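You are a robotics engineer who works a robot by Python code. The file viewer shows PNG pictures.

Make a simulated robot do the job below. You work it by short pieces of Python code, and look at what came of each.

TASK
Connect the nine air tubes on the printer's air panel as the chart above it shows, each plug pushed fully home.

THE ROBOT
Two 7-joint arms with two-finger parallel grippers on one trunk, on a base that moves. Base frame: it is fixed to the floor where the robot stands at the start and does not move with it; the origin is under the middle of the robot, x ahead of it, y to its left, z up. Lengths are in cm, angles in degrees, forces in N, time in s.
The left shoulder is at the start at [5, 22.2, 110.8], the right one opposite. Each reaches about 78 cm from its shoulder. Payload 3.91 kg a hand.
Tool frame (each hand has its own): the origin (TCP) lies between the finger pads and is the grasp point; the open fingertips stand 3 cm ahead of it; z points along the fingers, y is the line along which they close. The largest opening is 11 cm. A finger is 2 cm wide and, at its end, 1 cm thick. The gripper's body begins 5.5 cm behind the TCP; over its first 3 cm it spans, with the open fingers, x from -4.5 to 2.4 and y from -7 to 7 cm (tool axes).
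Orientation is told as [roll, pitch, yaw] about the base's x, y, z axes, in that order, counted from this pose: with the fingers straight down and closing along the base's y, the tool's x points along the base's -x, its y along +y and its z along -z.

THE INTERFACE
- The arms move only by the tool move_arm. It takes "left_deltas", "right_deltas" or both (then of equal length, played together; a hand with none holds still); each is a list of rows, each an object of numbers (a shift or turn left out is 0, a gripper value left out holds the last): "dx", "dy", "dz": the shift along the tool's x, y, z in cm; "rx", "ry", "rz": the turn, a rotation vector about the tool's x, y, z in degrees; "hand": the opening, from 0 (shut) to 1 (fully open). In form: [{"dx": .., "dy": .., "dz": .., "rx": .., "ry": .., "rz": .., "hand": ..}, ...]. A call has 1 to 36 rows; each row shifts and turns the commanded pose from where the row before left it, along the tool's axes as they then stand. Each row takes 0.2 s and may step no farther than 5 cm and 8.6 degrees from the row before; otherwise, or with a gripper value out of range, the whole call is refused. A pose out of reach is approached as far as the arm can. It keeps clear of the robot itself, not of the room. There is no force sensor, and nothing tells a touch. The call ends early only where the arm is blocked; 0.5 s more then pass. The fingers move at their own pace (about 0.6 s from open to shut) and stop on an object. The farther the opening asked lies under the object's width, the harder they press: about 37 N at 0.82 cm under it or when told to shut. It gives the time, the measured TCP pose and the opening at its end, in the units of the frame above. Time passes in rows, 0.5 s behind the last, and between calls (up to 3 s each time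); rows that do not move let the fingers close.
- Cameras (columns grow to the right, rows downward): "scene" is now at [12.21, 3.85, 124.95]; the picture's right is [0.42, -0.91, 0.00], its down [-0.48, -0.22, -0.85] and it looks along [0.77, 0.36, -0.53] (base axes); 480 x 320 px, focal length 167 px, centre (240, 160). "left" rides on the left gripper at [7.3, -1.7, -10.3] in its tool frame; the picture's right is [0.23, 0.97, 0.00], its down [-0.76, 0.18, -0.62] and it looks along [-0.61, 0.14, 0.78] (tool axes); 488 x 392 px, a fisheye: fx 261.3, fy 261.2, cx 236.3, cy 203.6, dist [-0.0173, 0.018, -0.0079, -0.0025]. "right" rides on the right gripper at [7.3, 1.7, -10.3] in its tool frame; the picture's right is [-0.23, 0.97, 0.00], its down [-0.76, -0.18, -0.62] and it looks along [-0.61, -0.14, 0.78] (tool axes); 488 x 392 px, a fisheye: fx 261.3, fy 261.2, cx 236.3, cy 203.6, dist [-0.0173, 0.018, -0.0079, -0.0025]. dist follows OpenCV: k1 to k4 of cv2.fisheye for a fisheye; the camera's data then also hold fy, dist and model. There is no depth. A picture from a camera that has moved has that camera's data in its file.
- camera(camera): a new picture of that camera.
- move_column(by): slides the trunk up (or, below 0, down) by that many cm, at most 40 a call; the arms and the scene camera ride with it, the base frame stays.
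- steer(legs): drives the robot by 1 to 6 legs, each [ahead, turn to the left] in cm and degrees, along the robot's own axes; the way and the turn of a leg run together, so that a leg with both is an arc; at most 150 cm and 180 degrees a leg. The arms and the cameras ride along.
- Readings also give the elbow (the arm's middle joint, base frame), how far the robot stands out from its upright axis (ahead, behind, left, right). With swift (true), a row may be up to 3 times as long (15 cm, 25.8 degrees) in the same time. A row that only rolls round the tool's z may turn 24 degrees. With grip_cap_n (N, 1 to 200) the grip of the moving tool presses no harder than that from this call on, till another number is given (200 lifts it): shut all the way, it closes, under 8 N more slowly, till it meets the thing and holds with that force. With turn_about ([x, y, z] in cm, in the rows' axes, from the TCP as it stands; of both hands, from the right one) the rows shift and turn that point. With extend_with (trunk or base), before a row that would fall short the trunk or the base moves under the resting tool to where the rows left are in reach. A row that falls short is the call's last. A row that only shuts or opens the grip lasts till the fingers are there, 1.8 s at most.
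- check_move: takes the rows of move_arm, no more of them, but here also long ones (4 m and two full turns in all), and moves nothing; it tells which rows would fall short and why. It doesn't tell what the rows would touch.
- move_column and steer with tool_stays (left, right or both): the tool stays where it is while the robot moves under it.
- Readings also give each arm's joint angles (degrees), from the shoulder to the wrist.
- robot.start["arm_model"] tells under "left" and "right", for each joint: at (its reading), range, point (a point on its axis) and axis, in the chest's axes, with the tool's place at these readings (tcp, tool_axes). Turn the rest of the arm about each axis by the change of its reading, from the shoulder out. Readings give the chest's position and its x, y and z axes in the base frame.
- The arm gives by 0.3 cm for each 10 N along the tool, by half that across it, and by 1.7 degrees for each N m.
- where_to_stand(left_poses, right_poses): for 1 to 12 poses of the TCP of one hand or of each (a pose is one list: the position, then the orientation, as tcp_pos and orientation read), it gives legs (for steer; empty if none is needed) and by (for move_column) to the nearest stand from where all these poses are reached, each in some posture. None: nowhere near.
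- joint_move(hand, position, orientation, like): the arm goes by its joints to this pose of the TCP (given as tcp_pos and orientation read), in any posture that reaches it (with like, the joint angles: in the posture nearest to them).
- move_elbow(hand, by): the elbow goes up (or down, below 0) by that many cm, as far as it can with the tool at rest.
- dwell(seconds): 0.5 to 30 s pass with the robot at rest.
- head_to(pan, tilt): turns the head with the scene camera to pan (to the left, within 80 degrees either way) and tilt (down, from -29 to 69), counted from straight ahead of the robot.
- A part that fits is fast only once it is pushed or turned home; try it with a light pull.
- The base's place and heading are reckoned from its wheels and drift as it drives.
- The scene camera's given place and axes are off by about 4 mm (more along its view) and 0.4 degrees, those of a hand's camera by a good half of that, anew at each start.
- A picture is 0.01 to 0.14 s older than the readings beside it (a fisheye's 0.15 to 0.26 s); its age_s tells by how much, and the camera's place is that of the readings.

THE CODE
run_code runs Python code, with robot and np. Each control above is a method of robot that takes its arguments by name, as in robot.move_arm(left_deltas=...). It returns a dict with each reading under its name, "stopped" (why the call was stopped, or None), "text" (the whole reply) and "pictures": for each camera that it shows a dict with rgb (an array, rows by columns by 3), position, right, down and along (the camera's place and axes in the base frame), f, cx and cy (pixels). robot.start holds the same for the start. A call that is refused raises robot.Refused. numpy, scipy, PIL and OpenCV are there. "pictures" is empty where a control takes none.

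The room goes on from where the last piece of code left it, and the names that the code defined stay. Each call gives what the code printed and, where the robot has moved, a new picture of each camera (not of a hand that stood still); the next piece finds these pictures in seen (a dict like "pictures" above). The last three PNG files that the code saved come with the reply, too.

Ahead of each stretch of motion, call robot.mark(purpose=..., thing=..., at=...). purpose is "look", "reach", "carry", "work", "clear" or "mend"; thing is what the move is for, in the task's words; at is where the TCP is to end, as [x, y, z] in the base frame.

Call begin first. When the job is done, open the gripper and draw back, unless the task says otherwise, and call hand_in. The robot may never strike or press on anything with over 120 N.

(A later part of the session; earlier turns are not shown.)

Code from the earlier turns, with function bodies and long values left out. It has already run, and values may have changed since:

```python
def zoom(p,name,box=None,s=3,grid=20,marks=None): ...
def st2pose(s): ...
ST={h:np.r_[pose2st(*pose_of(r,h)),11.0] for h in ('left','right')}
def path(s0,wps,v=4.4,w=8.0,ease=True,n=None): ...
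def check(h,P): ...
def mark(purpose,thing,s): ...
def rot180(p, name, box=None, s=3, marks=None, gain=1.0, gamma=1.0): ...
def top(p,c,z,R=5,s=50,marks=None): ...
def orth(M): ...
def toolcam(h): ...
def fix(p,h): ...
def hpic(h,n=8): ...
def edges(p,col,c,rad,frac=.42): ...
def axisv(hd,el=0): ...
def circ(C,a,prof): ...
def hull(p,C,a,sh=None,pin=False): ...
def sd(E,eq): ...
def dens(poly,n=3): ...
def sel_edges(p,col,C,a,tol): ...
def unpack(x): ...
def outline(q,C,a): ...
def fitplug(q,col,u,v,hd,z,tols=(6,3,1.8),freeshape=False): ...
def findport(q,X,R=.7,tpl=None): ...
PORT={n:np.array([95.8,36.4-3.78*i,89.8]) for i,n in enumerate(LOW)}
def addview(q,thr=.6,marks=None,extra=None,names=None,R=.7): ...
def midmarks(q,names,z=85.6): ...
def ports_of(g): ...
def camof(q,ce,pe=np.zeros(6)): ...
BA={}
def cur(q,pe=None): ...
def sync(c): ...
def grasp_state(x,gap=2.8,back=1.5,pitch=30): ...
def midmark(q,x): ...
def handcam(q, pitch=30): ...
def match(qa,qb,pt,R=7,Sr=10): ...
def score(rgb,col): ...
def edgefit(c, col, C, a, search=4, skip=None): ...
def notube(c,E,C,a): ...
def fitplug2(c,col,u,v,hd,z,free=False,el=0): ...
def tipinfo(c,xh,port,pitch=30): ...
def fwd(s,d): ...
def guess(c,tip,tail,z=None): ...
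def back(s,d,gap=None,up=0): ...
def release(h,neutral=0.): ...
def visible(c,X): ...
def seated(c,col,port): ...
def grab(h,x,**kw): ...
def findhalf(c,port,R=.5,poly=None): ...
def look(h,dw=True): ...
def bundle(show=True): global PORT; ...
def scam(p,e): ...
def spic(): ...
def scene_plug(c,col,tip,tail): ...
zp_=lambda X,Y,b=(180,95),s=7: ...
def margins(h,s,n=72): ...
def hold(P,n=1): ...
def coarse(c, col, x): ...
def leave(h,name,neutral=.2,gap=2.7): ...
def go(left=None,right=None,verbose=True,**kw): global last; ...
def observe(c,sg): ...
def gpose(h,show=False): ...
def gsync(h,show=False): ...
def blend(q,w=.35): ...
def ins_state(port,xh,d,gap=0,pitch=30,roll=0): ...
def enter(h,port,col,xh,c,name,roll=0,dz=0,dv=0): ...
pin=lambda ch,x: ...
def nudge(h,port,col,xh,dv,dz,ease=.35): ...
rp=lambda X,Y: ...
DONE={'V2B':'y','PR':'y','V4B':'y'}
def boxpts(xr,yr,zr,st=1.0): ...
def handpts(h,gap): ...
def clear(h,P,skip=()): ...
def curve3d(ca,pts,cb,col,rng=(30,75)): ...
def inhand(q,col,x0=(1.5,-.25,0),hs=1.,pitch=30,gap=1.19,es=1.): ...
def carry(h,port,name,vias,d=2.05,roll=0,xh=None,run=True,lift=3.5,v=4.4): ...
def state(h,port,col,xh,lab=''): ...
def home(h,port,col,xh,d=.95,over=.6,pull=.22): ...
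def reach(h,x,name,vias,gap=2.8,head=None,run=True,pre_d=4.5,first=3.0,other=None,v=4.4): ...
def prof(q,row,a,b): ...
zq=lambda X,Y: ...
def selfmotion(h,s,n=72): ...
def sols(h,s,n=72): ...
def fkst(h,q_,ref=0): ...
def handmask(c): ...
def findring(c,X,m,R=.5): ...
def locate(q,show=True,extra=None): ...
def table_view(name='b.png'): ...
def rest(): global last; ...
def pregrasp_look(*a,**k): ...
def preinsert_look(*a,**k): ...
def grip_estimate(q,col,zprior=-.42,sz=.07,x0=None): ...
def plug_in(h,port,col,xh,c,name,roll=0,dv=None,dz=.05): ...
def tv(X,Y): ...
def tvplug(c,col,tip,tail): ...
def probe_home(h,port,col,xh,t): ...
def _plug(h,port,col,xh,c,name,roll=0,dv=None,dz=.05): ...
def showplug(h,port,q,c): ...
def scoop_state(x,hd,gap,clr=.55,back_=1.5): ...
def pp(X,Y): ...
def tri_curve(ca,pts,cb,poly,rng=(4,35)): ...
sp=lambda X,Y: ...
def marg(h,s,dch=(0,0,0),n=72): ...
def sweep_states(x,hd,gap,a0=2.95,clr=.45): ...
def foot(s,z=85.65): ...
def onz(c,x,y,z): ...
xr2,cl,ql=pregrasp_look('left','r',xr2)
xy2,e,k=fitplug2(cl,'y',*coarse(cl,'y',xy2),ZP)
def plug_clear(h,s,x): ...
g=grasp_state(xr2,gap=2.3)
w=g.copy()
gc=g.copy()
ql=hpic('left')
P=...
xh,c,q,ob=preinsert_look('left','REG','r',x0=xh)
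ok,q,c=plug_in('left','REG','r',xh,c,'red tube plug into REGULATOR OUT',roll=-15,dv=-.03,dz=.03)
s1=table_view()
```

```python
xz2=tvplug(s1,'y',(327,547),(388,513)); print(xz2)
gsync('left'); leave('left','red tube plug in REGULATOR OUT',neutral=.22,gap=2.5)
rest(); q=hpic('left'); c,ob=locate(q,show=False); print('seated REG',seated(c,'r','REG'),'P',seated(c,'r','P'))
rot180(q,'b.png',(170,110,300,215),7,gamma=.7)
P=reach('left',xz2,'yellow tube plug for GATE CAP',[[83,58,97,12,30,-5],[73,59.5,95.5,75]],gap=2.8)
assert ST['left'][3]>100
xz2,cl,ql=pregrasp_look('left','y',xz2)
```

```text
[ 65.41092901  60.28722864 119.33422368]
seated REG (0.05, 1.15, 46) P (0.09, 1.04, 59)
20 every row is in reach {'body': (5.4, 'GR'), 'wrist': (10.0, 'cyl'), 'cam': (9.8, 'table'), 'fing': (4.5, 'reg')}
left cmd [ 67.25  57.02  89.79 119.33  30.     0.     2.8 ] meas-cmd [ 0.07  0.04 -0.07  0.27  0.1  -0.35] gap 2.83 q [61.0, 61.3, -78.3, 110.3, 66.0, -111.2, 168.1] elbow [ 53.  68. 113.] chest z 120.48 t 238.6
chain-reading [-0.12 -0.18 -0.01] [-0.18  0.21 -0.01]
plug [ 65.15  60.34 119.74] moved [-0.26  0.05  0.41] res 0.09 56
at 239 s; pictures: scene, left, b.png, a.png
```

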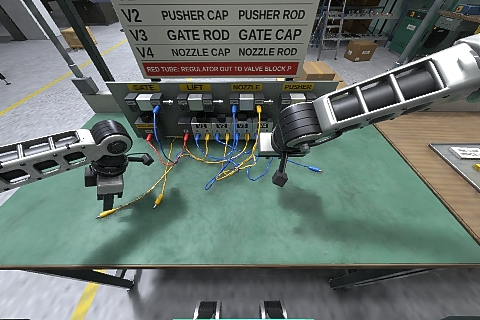

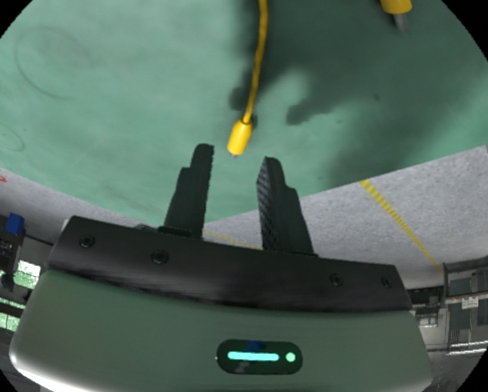

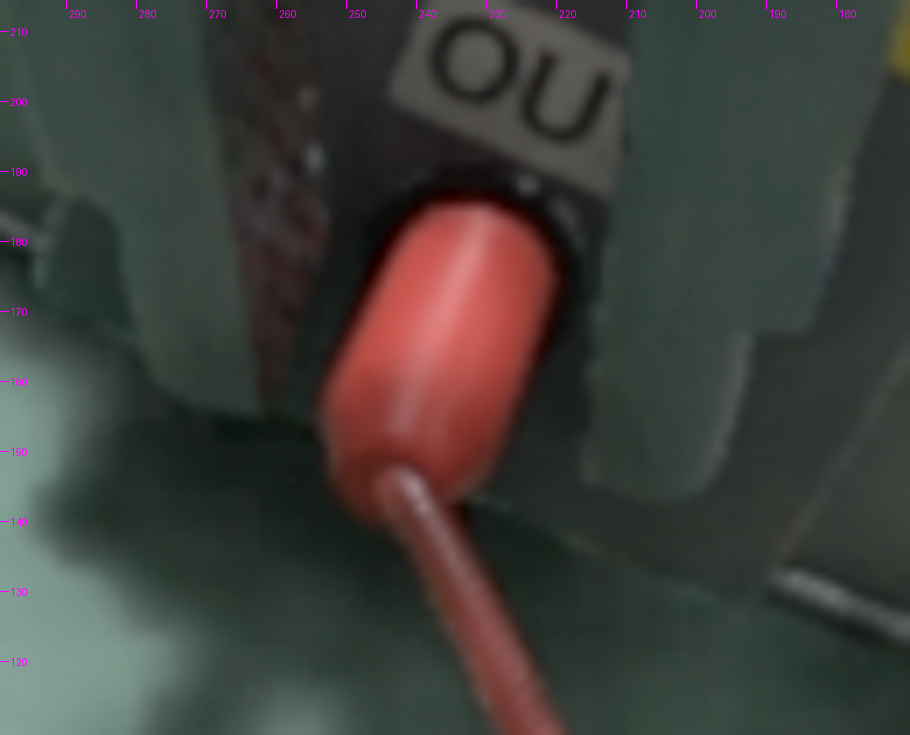

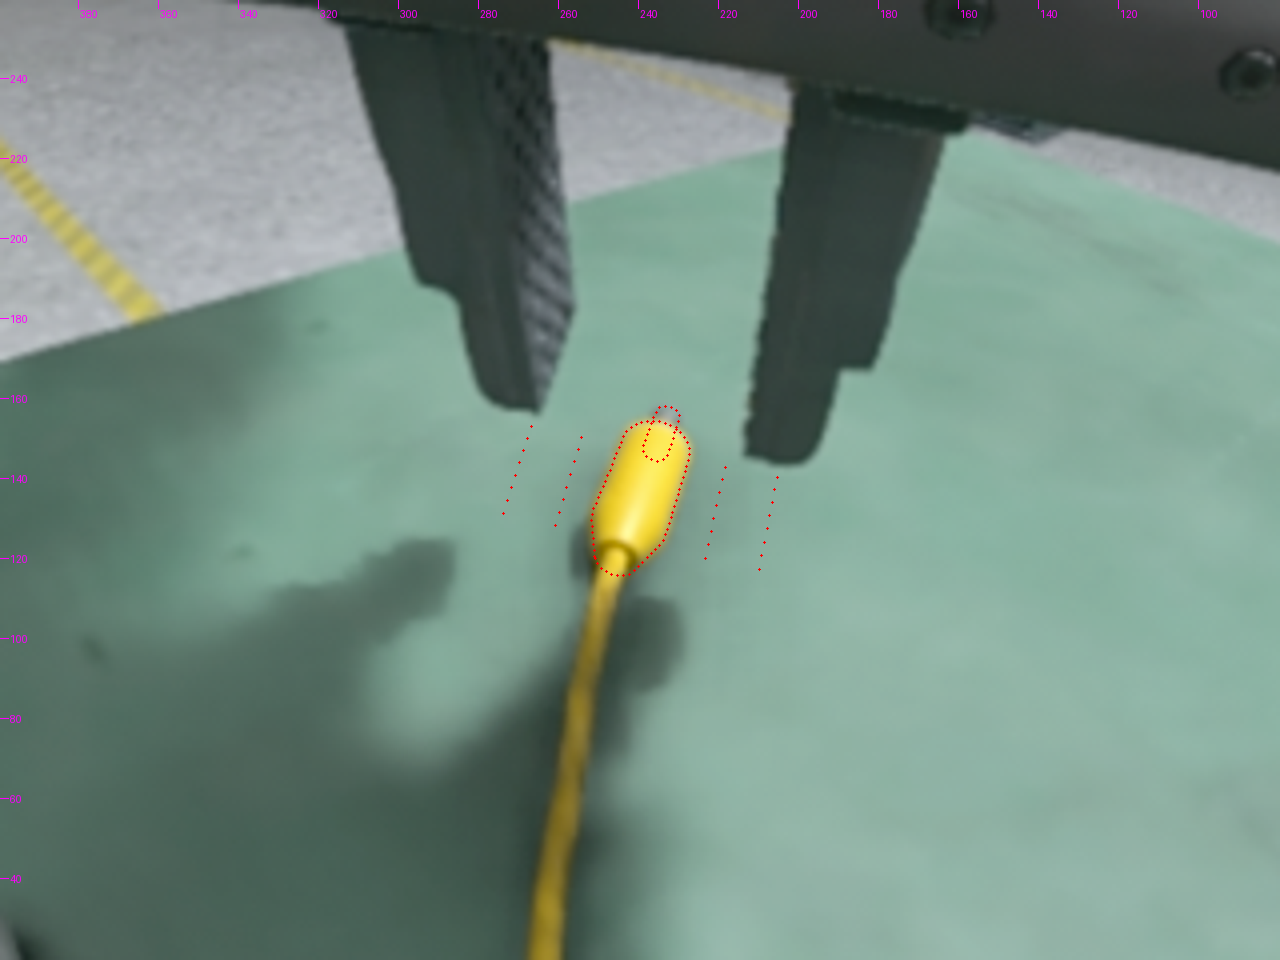

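```python
sync(cl); g=grasp_state(xz2); print(check('left',path(ST['left'],[g],v=2.5)))
grab('left',xz2)
ql=hpic('left'); xh,ch,xf=grip_estimate(ql,'y')
P=carry('left','GC','yellow tube plug to GATE CAP',[[71,56,95,85],[79,55,101.5,35]],xh=xh,lift=3)
assert abs(ST['left'][3])<2
xh,c,q,ob=preinsert_look('left','GC','y',x0=xh)
```

```text
every row is in reach
left cmd [ 65.9   59.04  85.89 119.74  30.     0.     0.  ] meas-cmd [ 0.25 -0.16  0.11  0.36  0.2   0.  ] gap 1.22 q [56.2, 63.3, -80.1, 108.5, 62.3, -105.0, 166.8] elbow [ 51.  68. 112.] chest z 120.42 t 240.6
free fit [ 1.66 -0.35 -0.01] res 0.13 38 -> used [ 1.93 -0.49 -0.  ]
20 every row is in reach {'body': (6.6, 'cyl'), 'wrist': (11.7, 'plate'), 'cam': (8.2, 'table'), 'fing': (2.5, 'cyl')}
left cmd [ 91.93  56.07 102.11  -0.3   30.     0.     0.  ] meas-cmd [ 0.1   0.1  -0.06  0.35  0.1  -0.09] gap 1.23 q [76.7, 59.2, -72.1, 87.4, 68.9, -69.4, 28.9] elbow [ 55.  68. 118.] chest z 121.18 t 244.8
free fit [ 1.55 -0.27  0.44] res 0.22 38 -> used [ 1.89 -0.45  0.  ]
pose corr [-0.14 -0.03  0.03  0.   -0.02 -0.03] {'V1A': (0.96, 0.21, [-0.0, 0.1]), 'V1B': (0.97, 0.17, [0.2, 0.0]), 'REG': (0.83, 0.2, [-0.9, 0.1]), 'GC': (0.64, 0.18, [1.0, 0.0]), 'GR': (0.77, 0.16, [0.6, 1.9]), 'LC': (0.59, 1.0, [-0.3, -0.3])}
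{'shoulder': array([-2.12, -0.01,  0.09]), 'tip': array([-0.82, -0.  ,  0.1 ]), 'head': 0.2, 'el': 0.1}
at 245 s; pictures: scene, left, a.png
```

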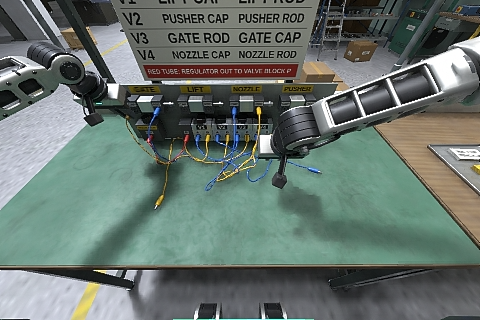

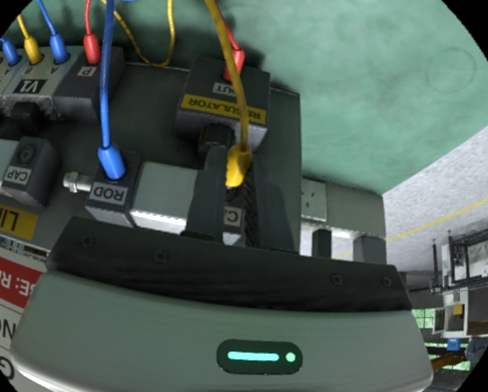

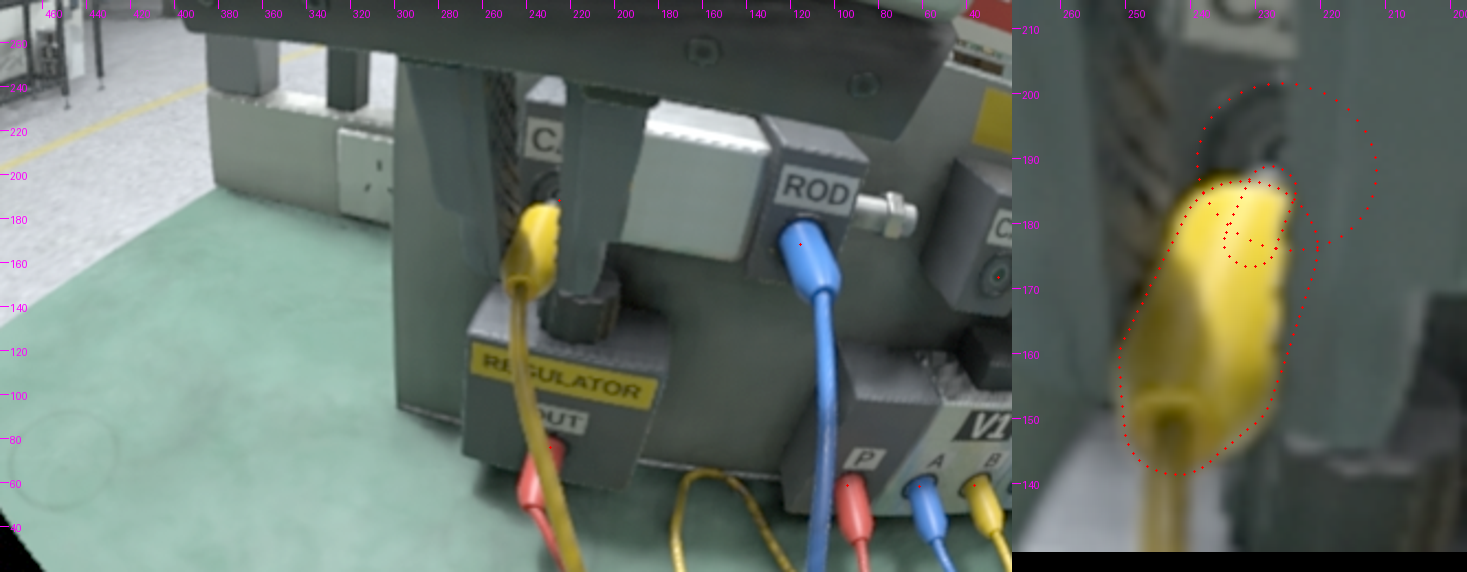

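```python
ok,q,c=plug_in('left','GC','y',xh,c,'yellow tube plug into GATE CAP',dv=-.01)
s1=table_view()
```

```text
entered {'shoulder': array([-0.9 , -0.08,  0.08]), 'tip': array([ 0.4 , -0.09,  0.08]), 'head': -0.4, 'el': -0.0} in hand [ 1.73 -0.45 -0.63] ports ['V1A', 'V1B', 'GR', 'LC'] meas-cmd [-0.1  -0.09 -0.01 -0.2  -0.   -0.  ]
after pull {'shoulder': array([ 0.06, -0.07,  0.08]), 'tip': array([ 1.36, -0.08,  0.09]), 'head': -0.4, 'el': 0.6} in hand [ 1.73 -0.45 -0.16] ports ['V1A', 'V1B', 'GR', 'LC'] meas-cmd [ 0.41 -0.05  0.07 -0.3   0.5   0.  ]
OK
at 248 s; pictures: scene, left, a.png, b.png
```

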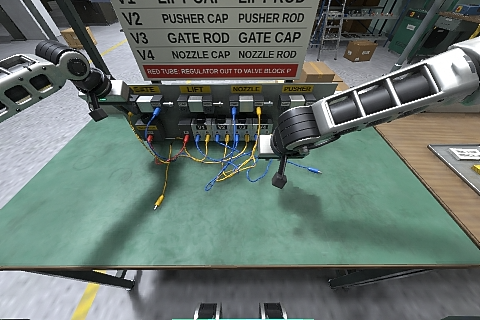

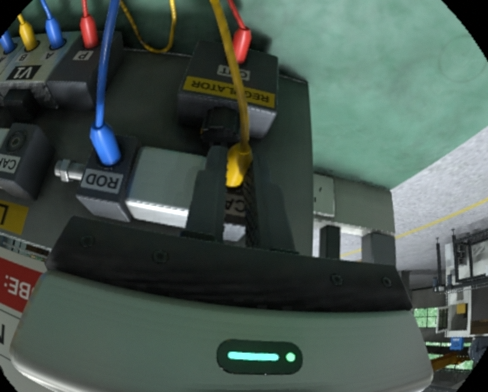

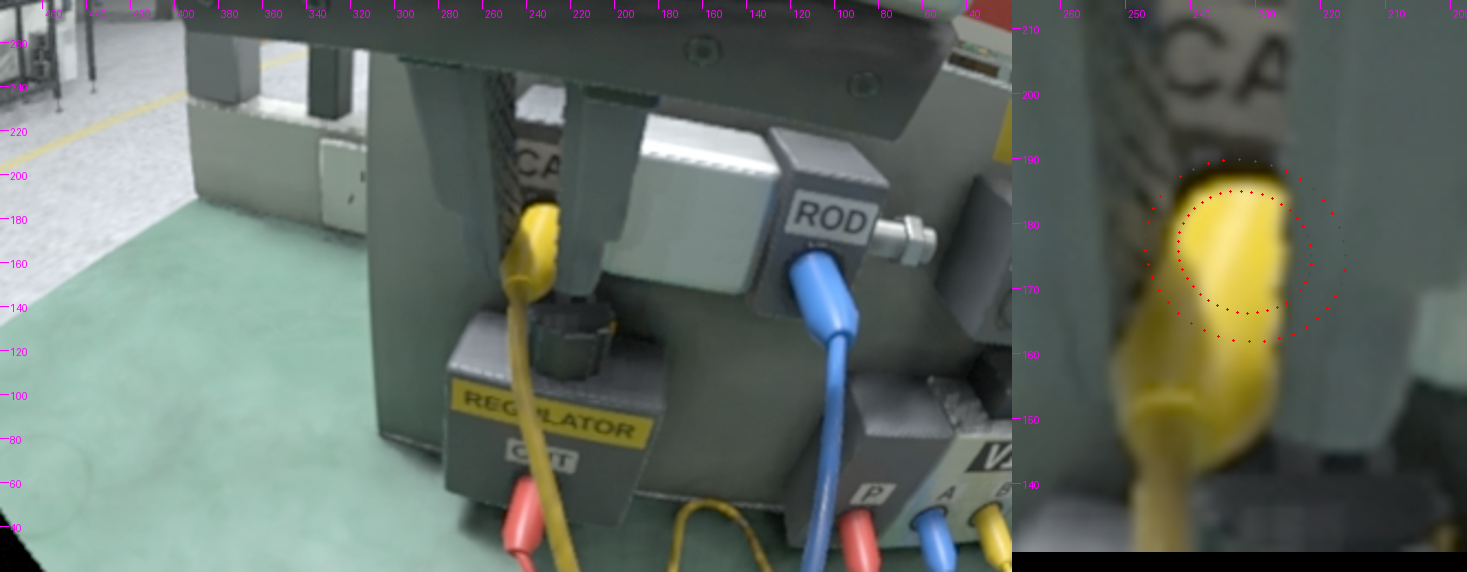

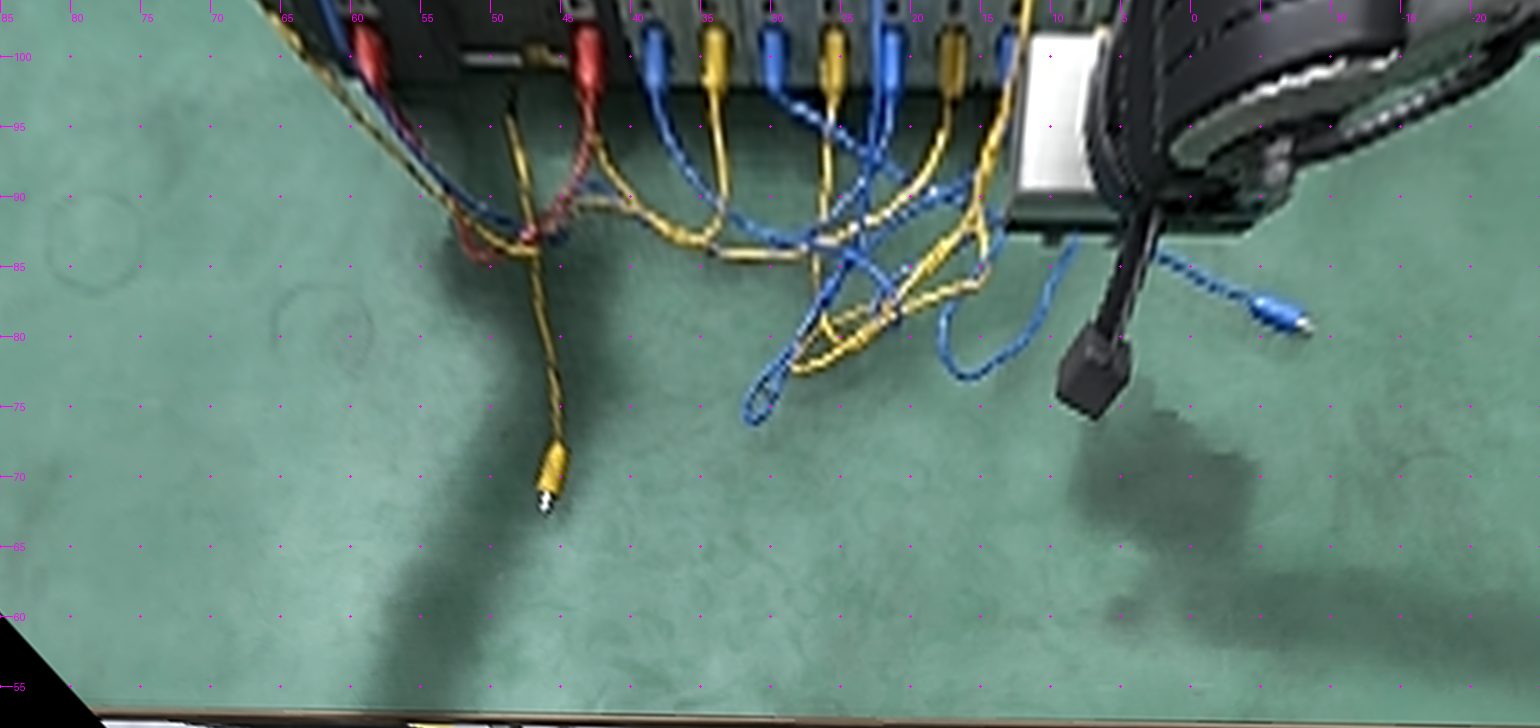

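```python
qr=hpic('right'); cr,_=locate(qr,show=False)
zoom(s1,'b.png',(115,95,215,185),12,grid=10)
rot180(qr,'a.png',(400,40,488,220),5,gamma=.75)
rot180(q,'c.png',(60,0,300,180),5,gamma=.75)
```

```text
at 248 s; pictures: b.png, a.png, c.png
```

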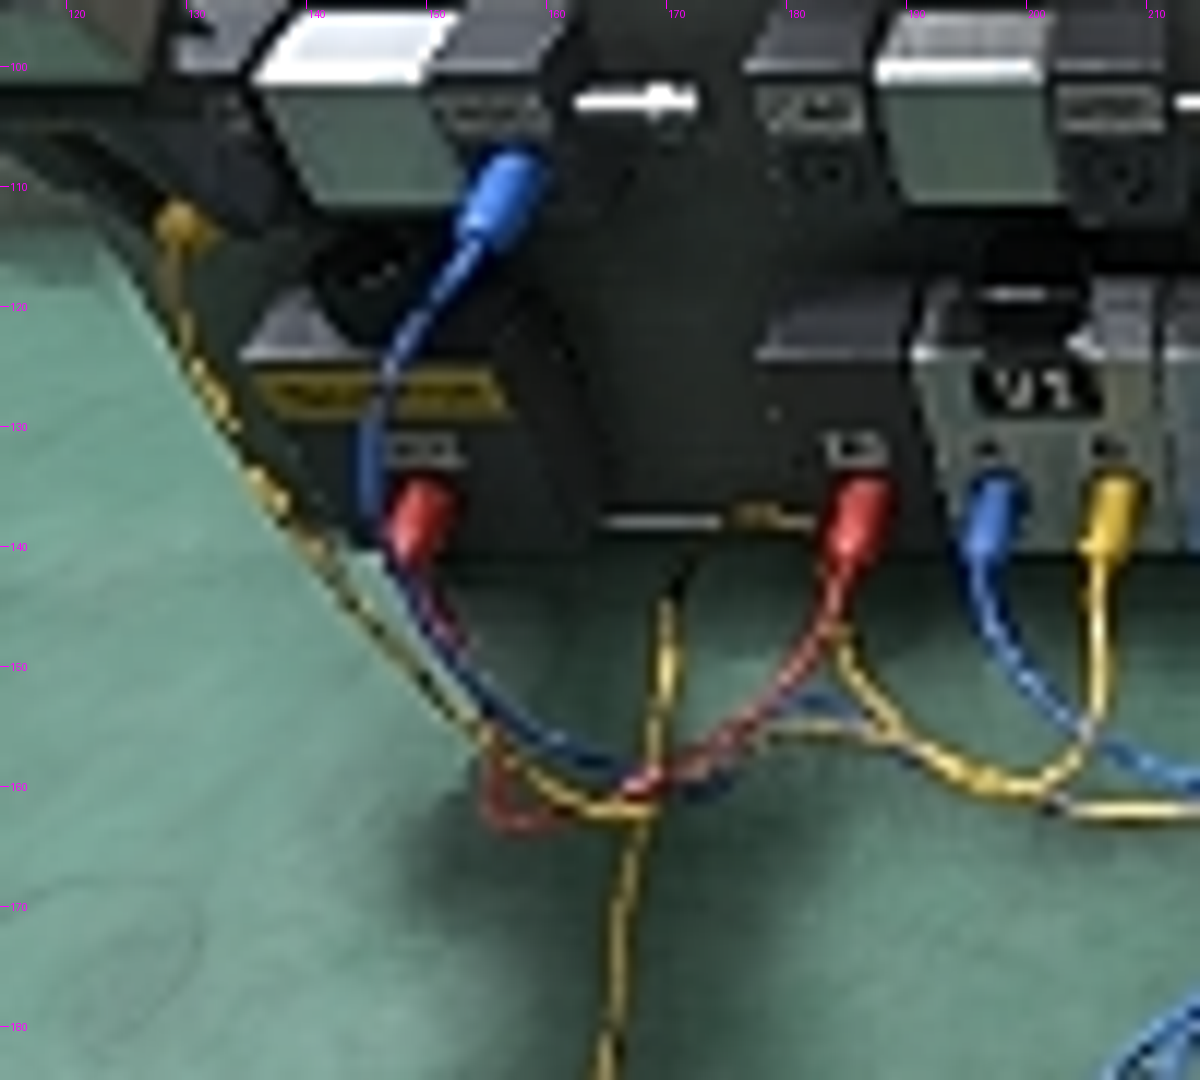

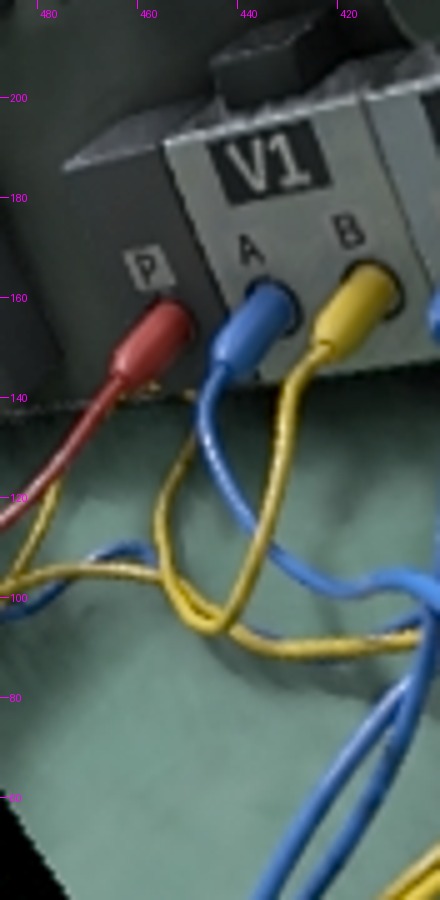

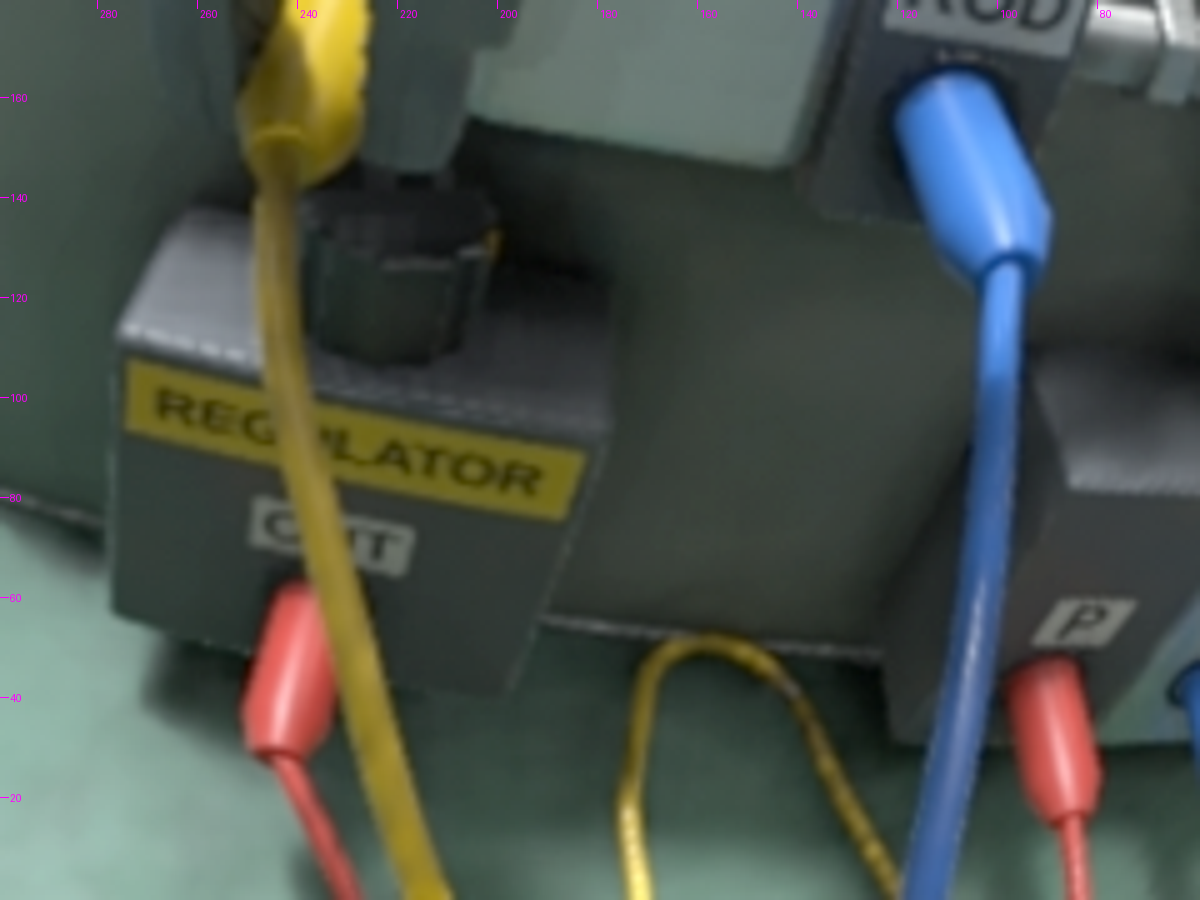

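```python
p3=lambda X,Y:(300-X/5-.5,180-Y/5-.5); sp=lambda X,Y:(115+X/12-.5,95+Y/12-.5)
Lp=[sp(*a) for a in [(470,245),(400,350),(372,430),(372,520),(405,590),(470,680),(560,745),(630,775),(720,795)]]
Zp=[sp(*a) for a in [(175,255),(185,350),(240,450),(320,555),(410,660),(490,740),(570,798),(650,808)]]
Lt=tri_curve(c,[p3(*a) for a in [(1005,270),(998,450),(985,600),(960,740),(928,890)]],s1,Lp)
Zt=tri_curve(c,[p3(*a) for a in [(275,170),(285,380),(335,580),(380,760),(425,890)]],s1,Zp)
for z in (88,90,92): print(z,[onz(s1,*a,z).round(1).tolist() for a in (Lp[5],Lp[7],Zp[5],Zp[7])])
xy2=np.array([68.45,45.39,166.6-360]); print(tvplug(s1,'y',(545,512),(557,444)))
for hd in (-193,-186,-180):
    g=grasp_state(xy2); g[3]=hd; print(hd,marg('left',g))
    for s in (g,back(g,3)):
        p,R=st2pose(s); X=handpts('left',2.8)['cam']@R.T+p; print('   cam',X.min(0).round(1),X.max(0).round(1))
```

```text
[ 92.4  48.  101.8] 0.58
[ 90.   48.5 101.3] 0.06
[ 88.4  48.9 100.9] 0.06
[ 87.2  49.1 100.4] 0.04
[86.  49.2 99.7] 0.01
[ 92.5  56.1 101.5] 0.53
[ 90.3  55.5 100.5] 0.05
[88.7 54.6 99.7] 0.03
[87.6 53.8 98.5] 0.02
[86.9 53.1 97.2] 0.03
88 [[89.3, 52.3, 88.0], [85.2, 46.2, 88.0], [86.7, 50.8, 88.0], [83.9, 45.3, 88.0]]
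90 [[87.3, 50.9, 90.0], [83.4, 45.1, 90.0], [84.8, 49.5, 90.0], [82.1, 44.2, 90.0]]
92 [[85.3, 49.4, 92.0], [81.6, 43.9, 92.0], [82.9, 48.1, 92.0], [80.4, 43.1, 92.0]]
[ 68.90579203  45.68648627 164.61974772]
-193 (29, [86.0, 40.0, -116.0, 87.0, -75.0, 86.0, 31.0])
   cam [80.6 40.9 90.9] [87.2 46.2 96.9]
   cam [82.1 40.6 93.5] [88.7 45.8 99.5]
-186 (30, [87.0, 41.0, -117.0, 87.0, -72.0, 84.0, 35.0])
   cam [80.9 43.  90.9] [87.1 47.6 96.9]
   cam [82.4 42.8 93.5] [88.6 47.4 99.5]
-180 (29, [83.0, 43.0, -112.0, 86.0, 107.0, -86.0, -141.0])
   cam [81.  44.7 90.9] [86.8 48.7 96.9]
   cam [82.5 44.7 93.5] [88.3 48.7 99.5]
at 248 s; pictures: none, as the robot has not moved
```

```python
gsync('left'); leave('left','yellow tube plug in GATE CAP',neutral=.22,gap=2.5)
P=reach('left',xy2,'yellow tube plug for LIFT ROD',[[82,54,106,-30],[73.5,48.5,102.5,-110],[70.5,45,98,-186]],gap=2.9,head=-199,pre_d=3.5,run=False)
TUB=np.vstack([Lt,Zt,[[84.5,48.8,98],[83.3,48,95],[82.6,46,92],[82.5,44.5,90.5],[85,51,94.5],[83.5,48.5,91.5]]])
def tubeclear(h,P,T):
    out=[]
    for s in P:
        p,R=st2pose(s); hp=handpts(h,s[6]); X=np.vstack([hp[k] for k in ('body','cam','wrist')])@R.T+p; out.append(np.linalg.norm(X[:,None]-T[None],axis=2).min())
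    return np.round(out,1)
print(tubeclear('left',P,TUB)); g=grasp_state(xy2); g[3]=-199; print(tubeclear('left',[g],TUB),check('left',np.vstack([P,g])))
```

```text
29 every row is in reach {'body': (9.6, 'table'), 'wrist': (8.4, 'cyl'), 'cam': (5.1, 'GR'), 'fing': (3.8, 'GC')}
NOT RUN
[ 9.1 11.7 13.7 15.2 15.9 15.8 15.6 15.3 14.9 14.2 13.4 12.6 11.9 11.  10.   9.3  9.   9.1  8.8  7.9  6.7  5.4  4.9  4.1  3.7  4.   4.   3.2  3.2]
[1.5] every row is in reach
at 249 s; pictures: scene, left
```

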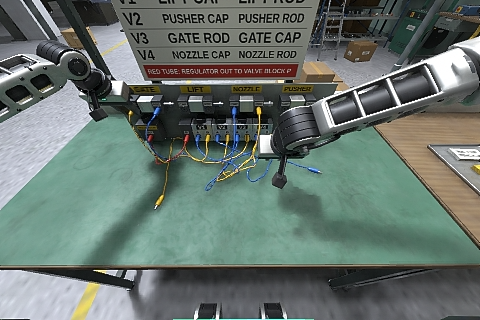

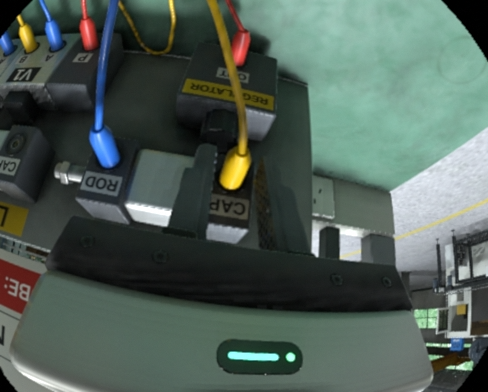

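```python
q=hpic('left'); c,ob=locate(q,show=False); print('seated GC',seated(c,'y','GC'),'GR',seated(c,'b','GR'))
mark('reach','yellow tube plug for LIFT ROD',g); go(left=P)
xy2,cl,ql=pregrasp_look('left','y',xy2)
```

```text
seated GC (0.19, 0.54, 60) GR (0.1, 1.22, 64)
left cmd [  71.56   44.47   88.92 -199.     30.      0.      2.9 ] meas-cmd [ 0.14 -0.11 -0.3   0.15  0.   -0.09] gap 2.94 q [76.1, 39.3, -96.1, 85.0, 94.4, -100.9, -151.6] elbow [ 62.  60. 115.] chest z 121.46 t 254.6
chain-reading [-0.07 -0.    0.11] [-0.13  0.12 -0.15]
plug [  68.25   45.65 -193.46] moved [-0.2   0.26 -0.06] res 0.11 60
at 255 s; pictures: scene, left, a.png
```

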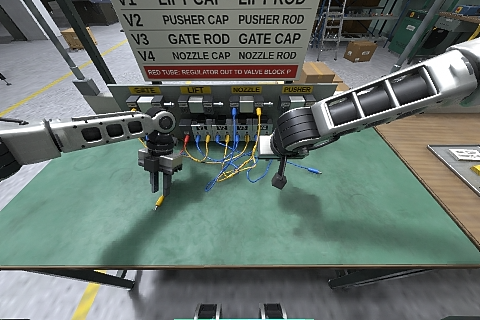

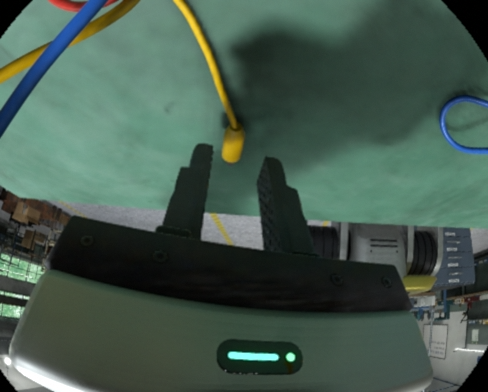

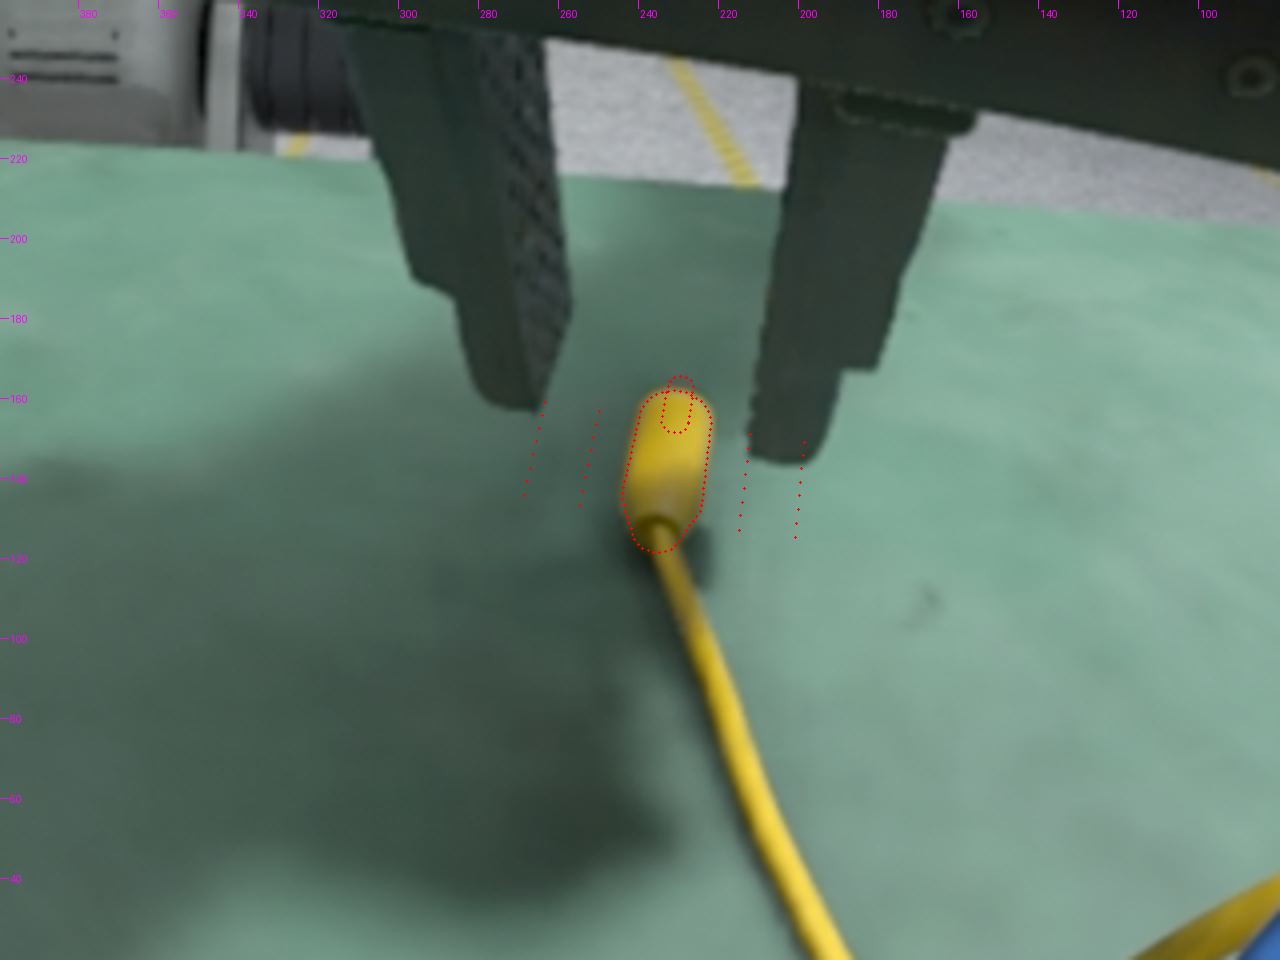

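```python
sync(cl); g=grasp_state(xy2,gap=2.7); g[3]=-196; gc=g.copy(); gc[6]=0
r=go(left=np.vstack([path(ST['left'],[g],v=2.5),gc])); assert 1.05<r['left_finger_gap']<1.35
ql=hpic('left'); xh,ch,xf=grip_estimate(ql,'y')
vi=[[69.5,41.5,96,-186],[72,37.5,101,-130],[80,33,103.5,-50]]
P=carry('left','LR','yellow tube plug to LIFT ROD',vi,xh=xh,lift=2,run=False); tc=tubeclear('left',P,TUB); print(tc)
assert check('left',P).startswith('every') and tc.min()>1
go(left=P)
xh,c,q,ob=preinsert_look('left','LR','y',x0=xh)
```

```text
left cmd [  69.71   45.3    85.89 -196.     30.      0.      0.  ] meas-cmd [ 0.08  0.05  0.18  0.25 -0.1   0.09] gap 1.22 q [72.6, 42.3, -96.5, 87.4, 93.0, -97.1, -149.3] elbow [ 60.  62. 114.] chest z 121.46 t 256.6
free fit [ 1.07 -0.28  0.84] res 0.13 41 -> used [ 1.4  -0.46  0.04]
30 every row is in reach {'body': (6.3, 'cyl'), 'wrist': (9.4, 'GR'), 'cam': (6.4, 'GR'), 'fing': (2.1, 'cyl')}
NOT RUN
[ 2.4  4.5  5.9  5.7  5.5  5.7  6.2  6.6  6.9  7.4  8.3  9.3 10.4 11.5 12.5 12.4 12.4 12.4 12.6 12.7 12.9 13.3 13.7 14.2 14.8 15.3 15.3 14.1 13.3 13.3]
left cmd [ 92.33  30.82 102.07  -0.3   29.96   0.     0.  ] meas-cmd [ 0.16  0.03  0.01  0.15 -0.06  0.09] gap 1.22 q [92.4, 27.2, -94.7, 86.9, 65.5, -72.3, 64.5] elbow [ 66.  55. 122.] chest z 121.01 t 262.9
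free fit [ 0.98 -0.23  0.19] res 0.16 37 -> used [ 1.35 -0.43  0.  ]
pose corr [-0.    0.03  0.05 -0.02 -0.    0.01] {'V1A': (0.94, 0.24, [0.1, 0.2]), 'V1B': (0.97, 0.23, [-0.1, 0.1]), 'V2A': (0.95, 0.28, [-0.0, 0.1]), 'V2B': (0.95, 0.22, [-0.1, -0.0]), 'V3A': (0.94, 0.2, [-0.1, 0.1]), 'V3B': (0.95, 0.21, [0.1, -0.0]), 'V4A': (0.81, 0.18, [0.4, -0.3]), 'V4B': (0.94, 0.18, [-0.2, -0.3]), 'P': (0.69, 0.25, [0.3, -0.0]), 'REG': (0.64, 0.32, [0.2, 0.1]), 'GC': (0.65, 0.27, [0.4, -0.1]), 'GR': (0.83, 0.33, [0.4, -0.1]), 'LC': (0.77, 1.0, [-0.0, -0.2]), 'LR': (0.57, 0.24, [0.0, -0.6]), 'NC': (0.81, 0.17, [-0.2, 1.6]), 'NR': (0.74, 0.16, [0.8, 0.7])}
{'shoulder': array([-2.02, -0.1 , -0.09]), 'tip': array([-0.72, -0.1 , -0.09]), 'head': -0.0, 'el': -0.2}
at 263 s; pictures: scene, left, a.png
```

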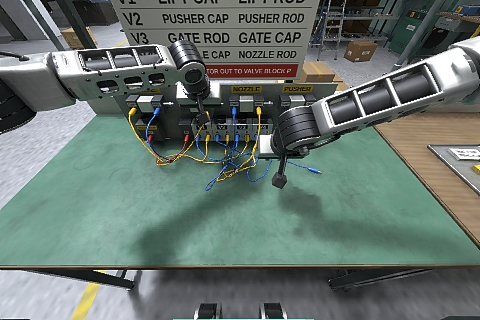

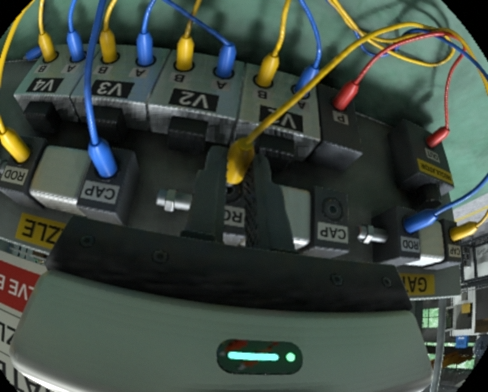

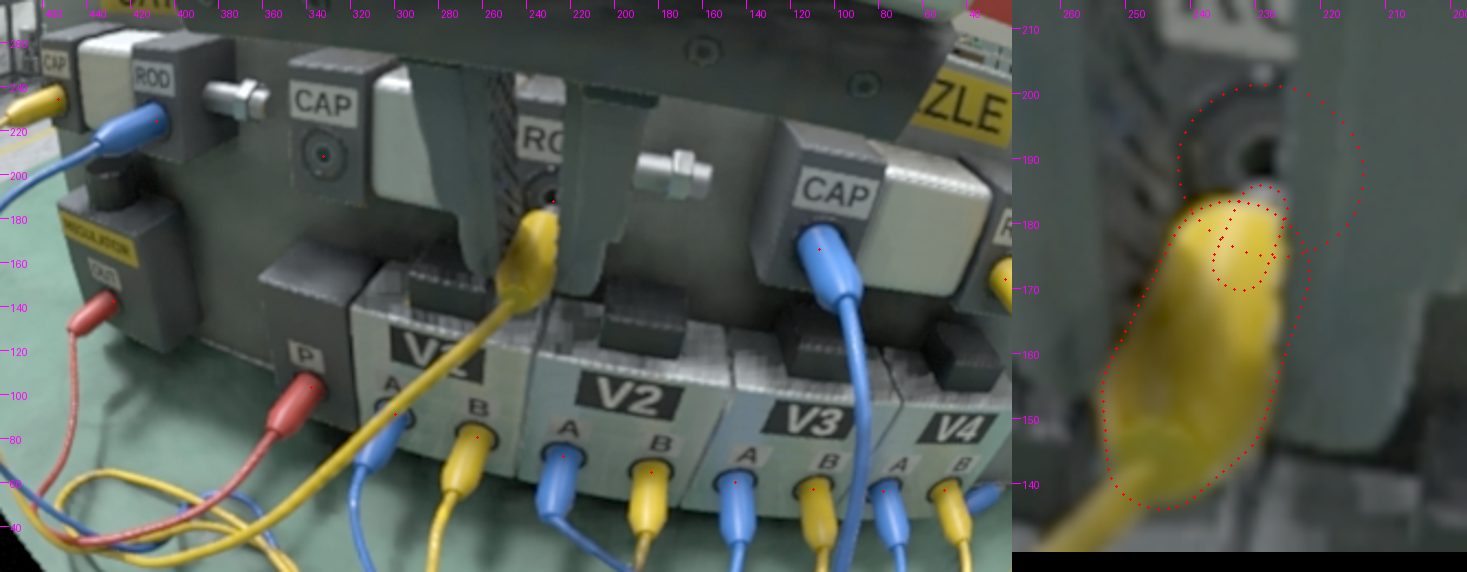

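```python
ok,q,c=plug_in('left','LR','y',xh,c,'yellow tube plug into LIFT ROD',dv=-.03)
s1=table_view()
```

```text
aligned {'shoulder': array([-1.75, -0.  ,  0.09]), 'tip': array([-0.45, -0.  ,  0.09]), 'head': -0.1, 'el': -0.1} in hand [ 1.05 -0.43 -2.16] ports ['V1B', 'V2A', 'V2B', 'V3A', 'V3B', 'V4B', 'P', 'REG', 'GC', 'GR', 'LC', 'NC', 'NR'] meas-cmd [ 0.05  0.14  0.07  0.15 -0.2   0.09]
entered {'shoulder': array([-1.03, -0.01,  0.13]), 'tip': array([ 0.27, -0.01,  0.13]), 'head': -0.0, 'el': 0.1} in hand [ 1.22 -0.43 -0.46] ports ['V1A', 'V1B', 'V2A', 'V2B', 'V3A', 'V3B', 'V4B', 'P', 'REG', 'GC', 'GR', 'LC', 'NC', 'NR'] meas-cmd [-0.23  0.08  0.1  -0.15  0.1   0.09]
after pull {'shoulder': array([-0.07,  0.  ,  0.13]), 'tip': array([ 1.23, -0.  ,  0.14]), 'head': -0.1, 'el': 0.3} in hand [ 1.04 -0.43 -2.56] ports ['V1A', 'V1B', 'V2A', 'V2B', 'V3A', 'V3B', 'V4B', 'P', 'REG', 'GC', 'GR', 'LC', 'NC'] meas-cmd [ 0.18  0.1   0.06 -0.1   0.4   0.  ]
OK
at 267 s; pictures: scene, left, a.png, b.png
```

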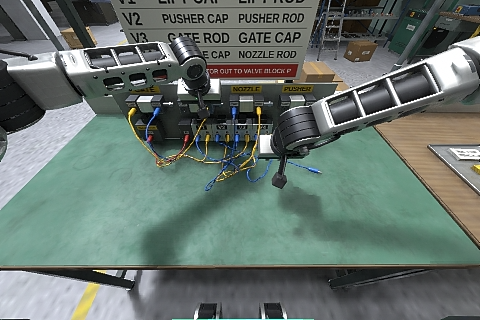

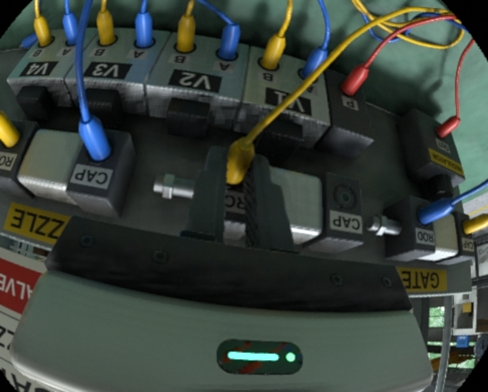

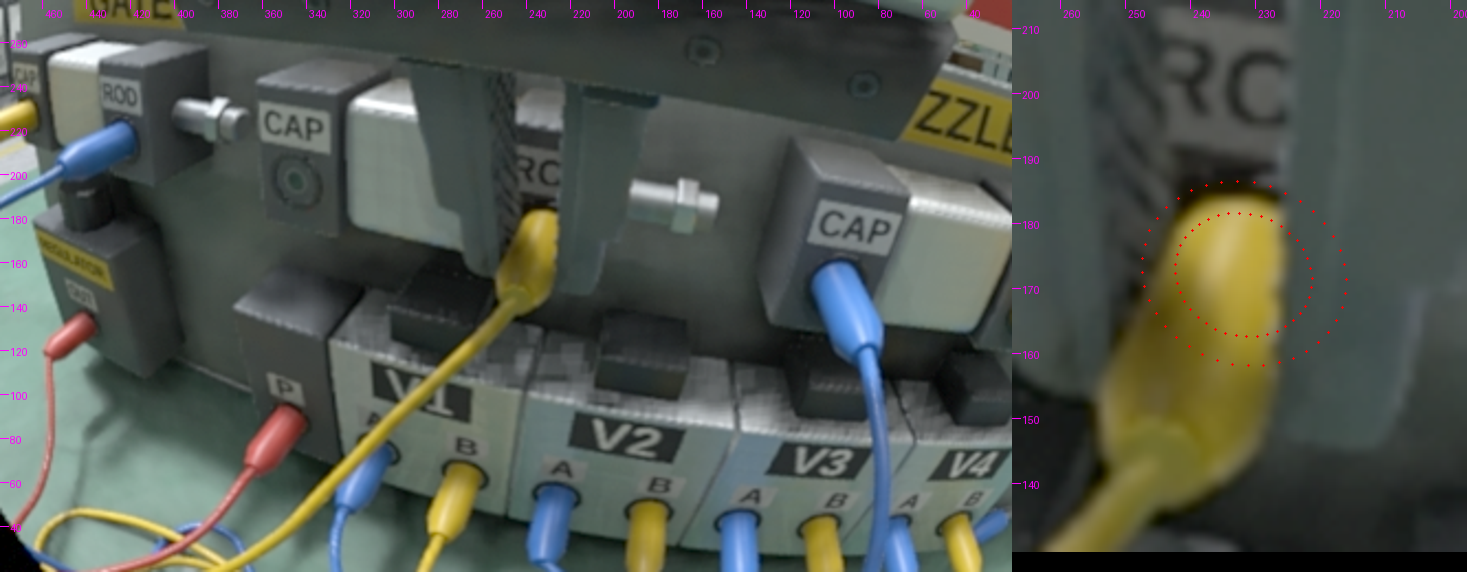

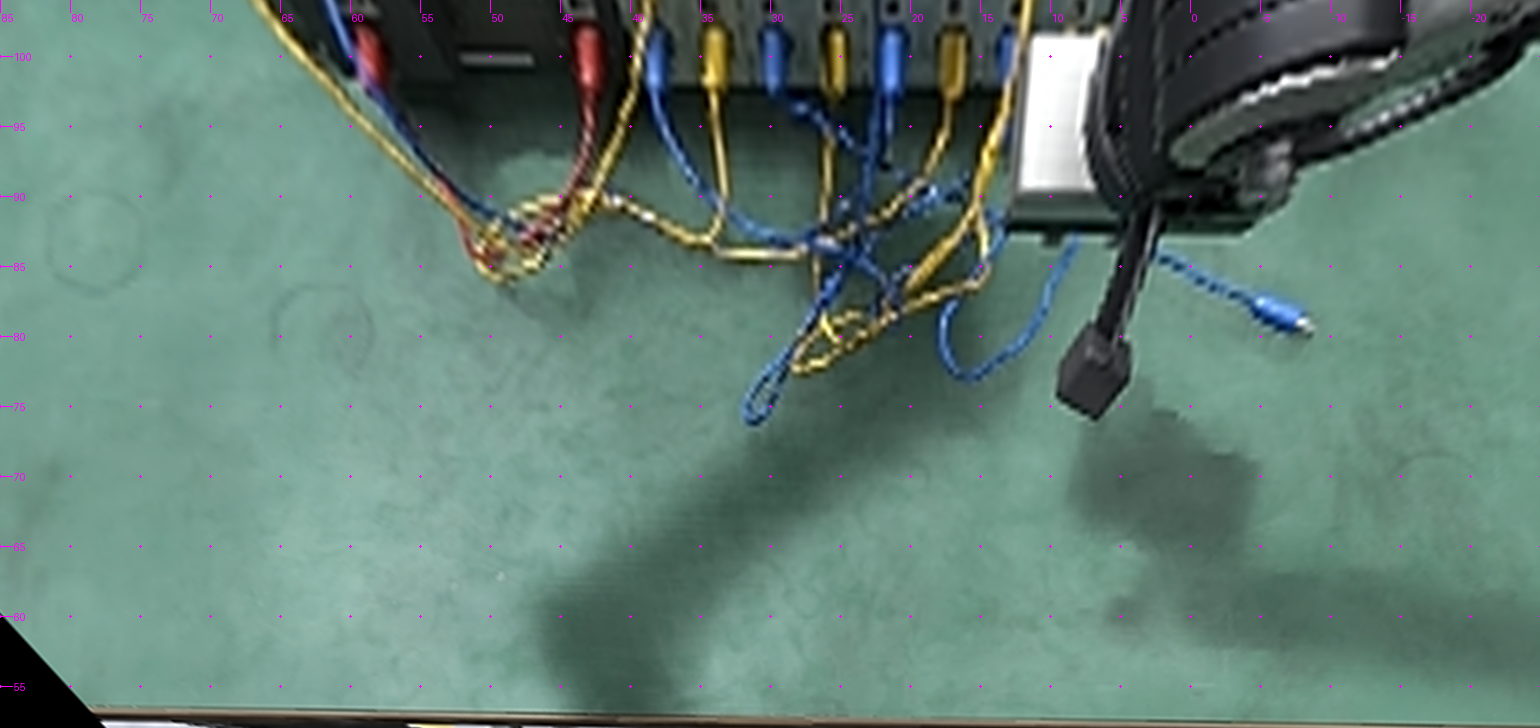

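```python
gsync('left'); leave('left','yellow tube plug in LIFT ROD',neutral=.22,gap=2.6)
rest(); q=hpic('left',16); c,ob=locate(q,show=False)
print({p:seated(c,DONE[p],p) for p in ('LR','NC','GR','V1B','V2A','V2B','V3A','V3B','P')})
a=axisv(BA['g'][3])
rot180(q,'a.png',(195,120,280,205),12,gamma=.7,marks=outline(c,PORT['LR'],a))
```

```text
{'LR': (0.14, 1.11, 69), 'NC': (0.21, 1.0, 68), 'GR': (0.01, 1.29, 38), 'V1B': (0.05, 0.5, 56), 'V2A': (0.05, 0.25, 56), 'V2B': (0.05, 0.22, 56), 'V3A': (0.05, 0.31, 54), 'V3B': (0.04, 0.27, 53), 'P': (0.03, 0.75, 52)}
at 269 s; pictures: scene, left, a.png
```

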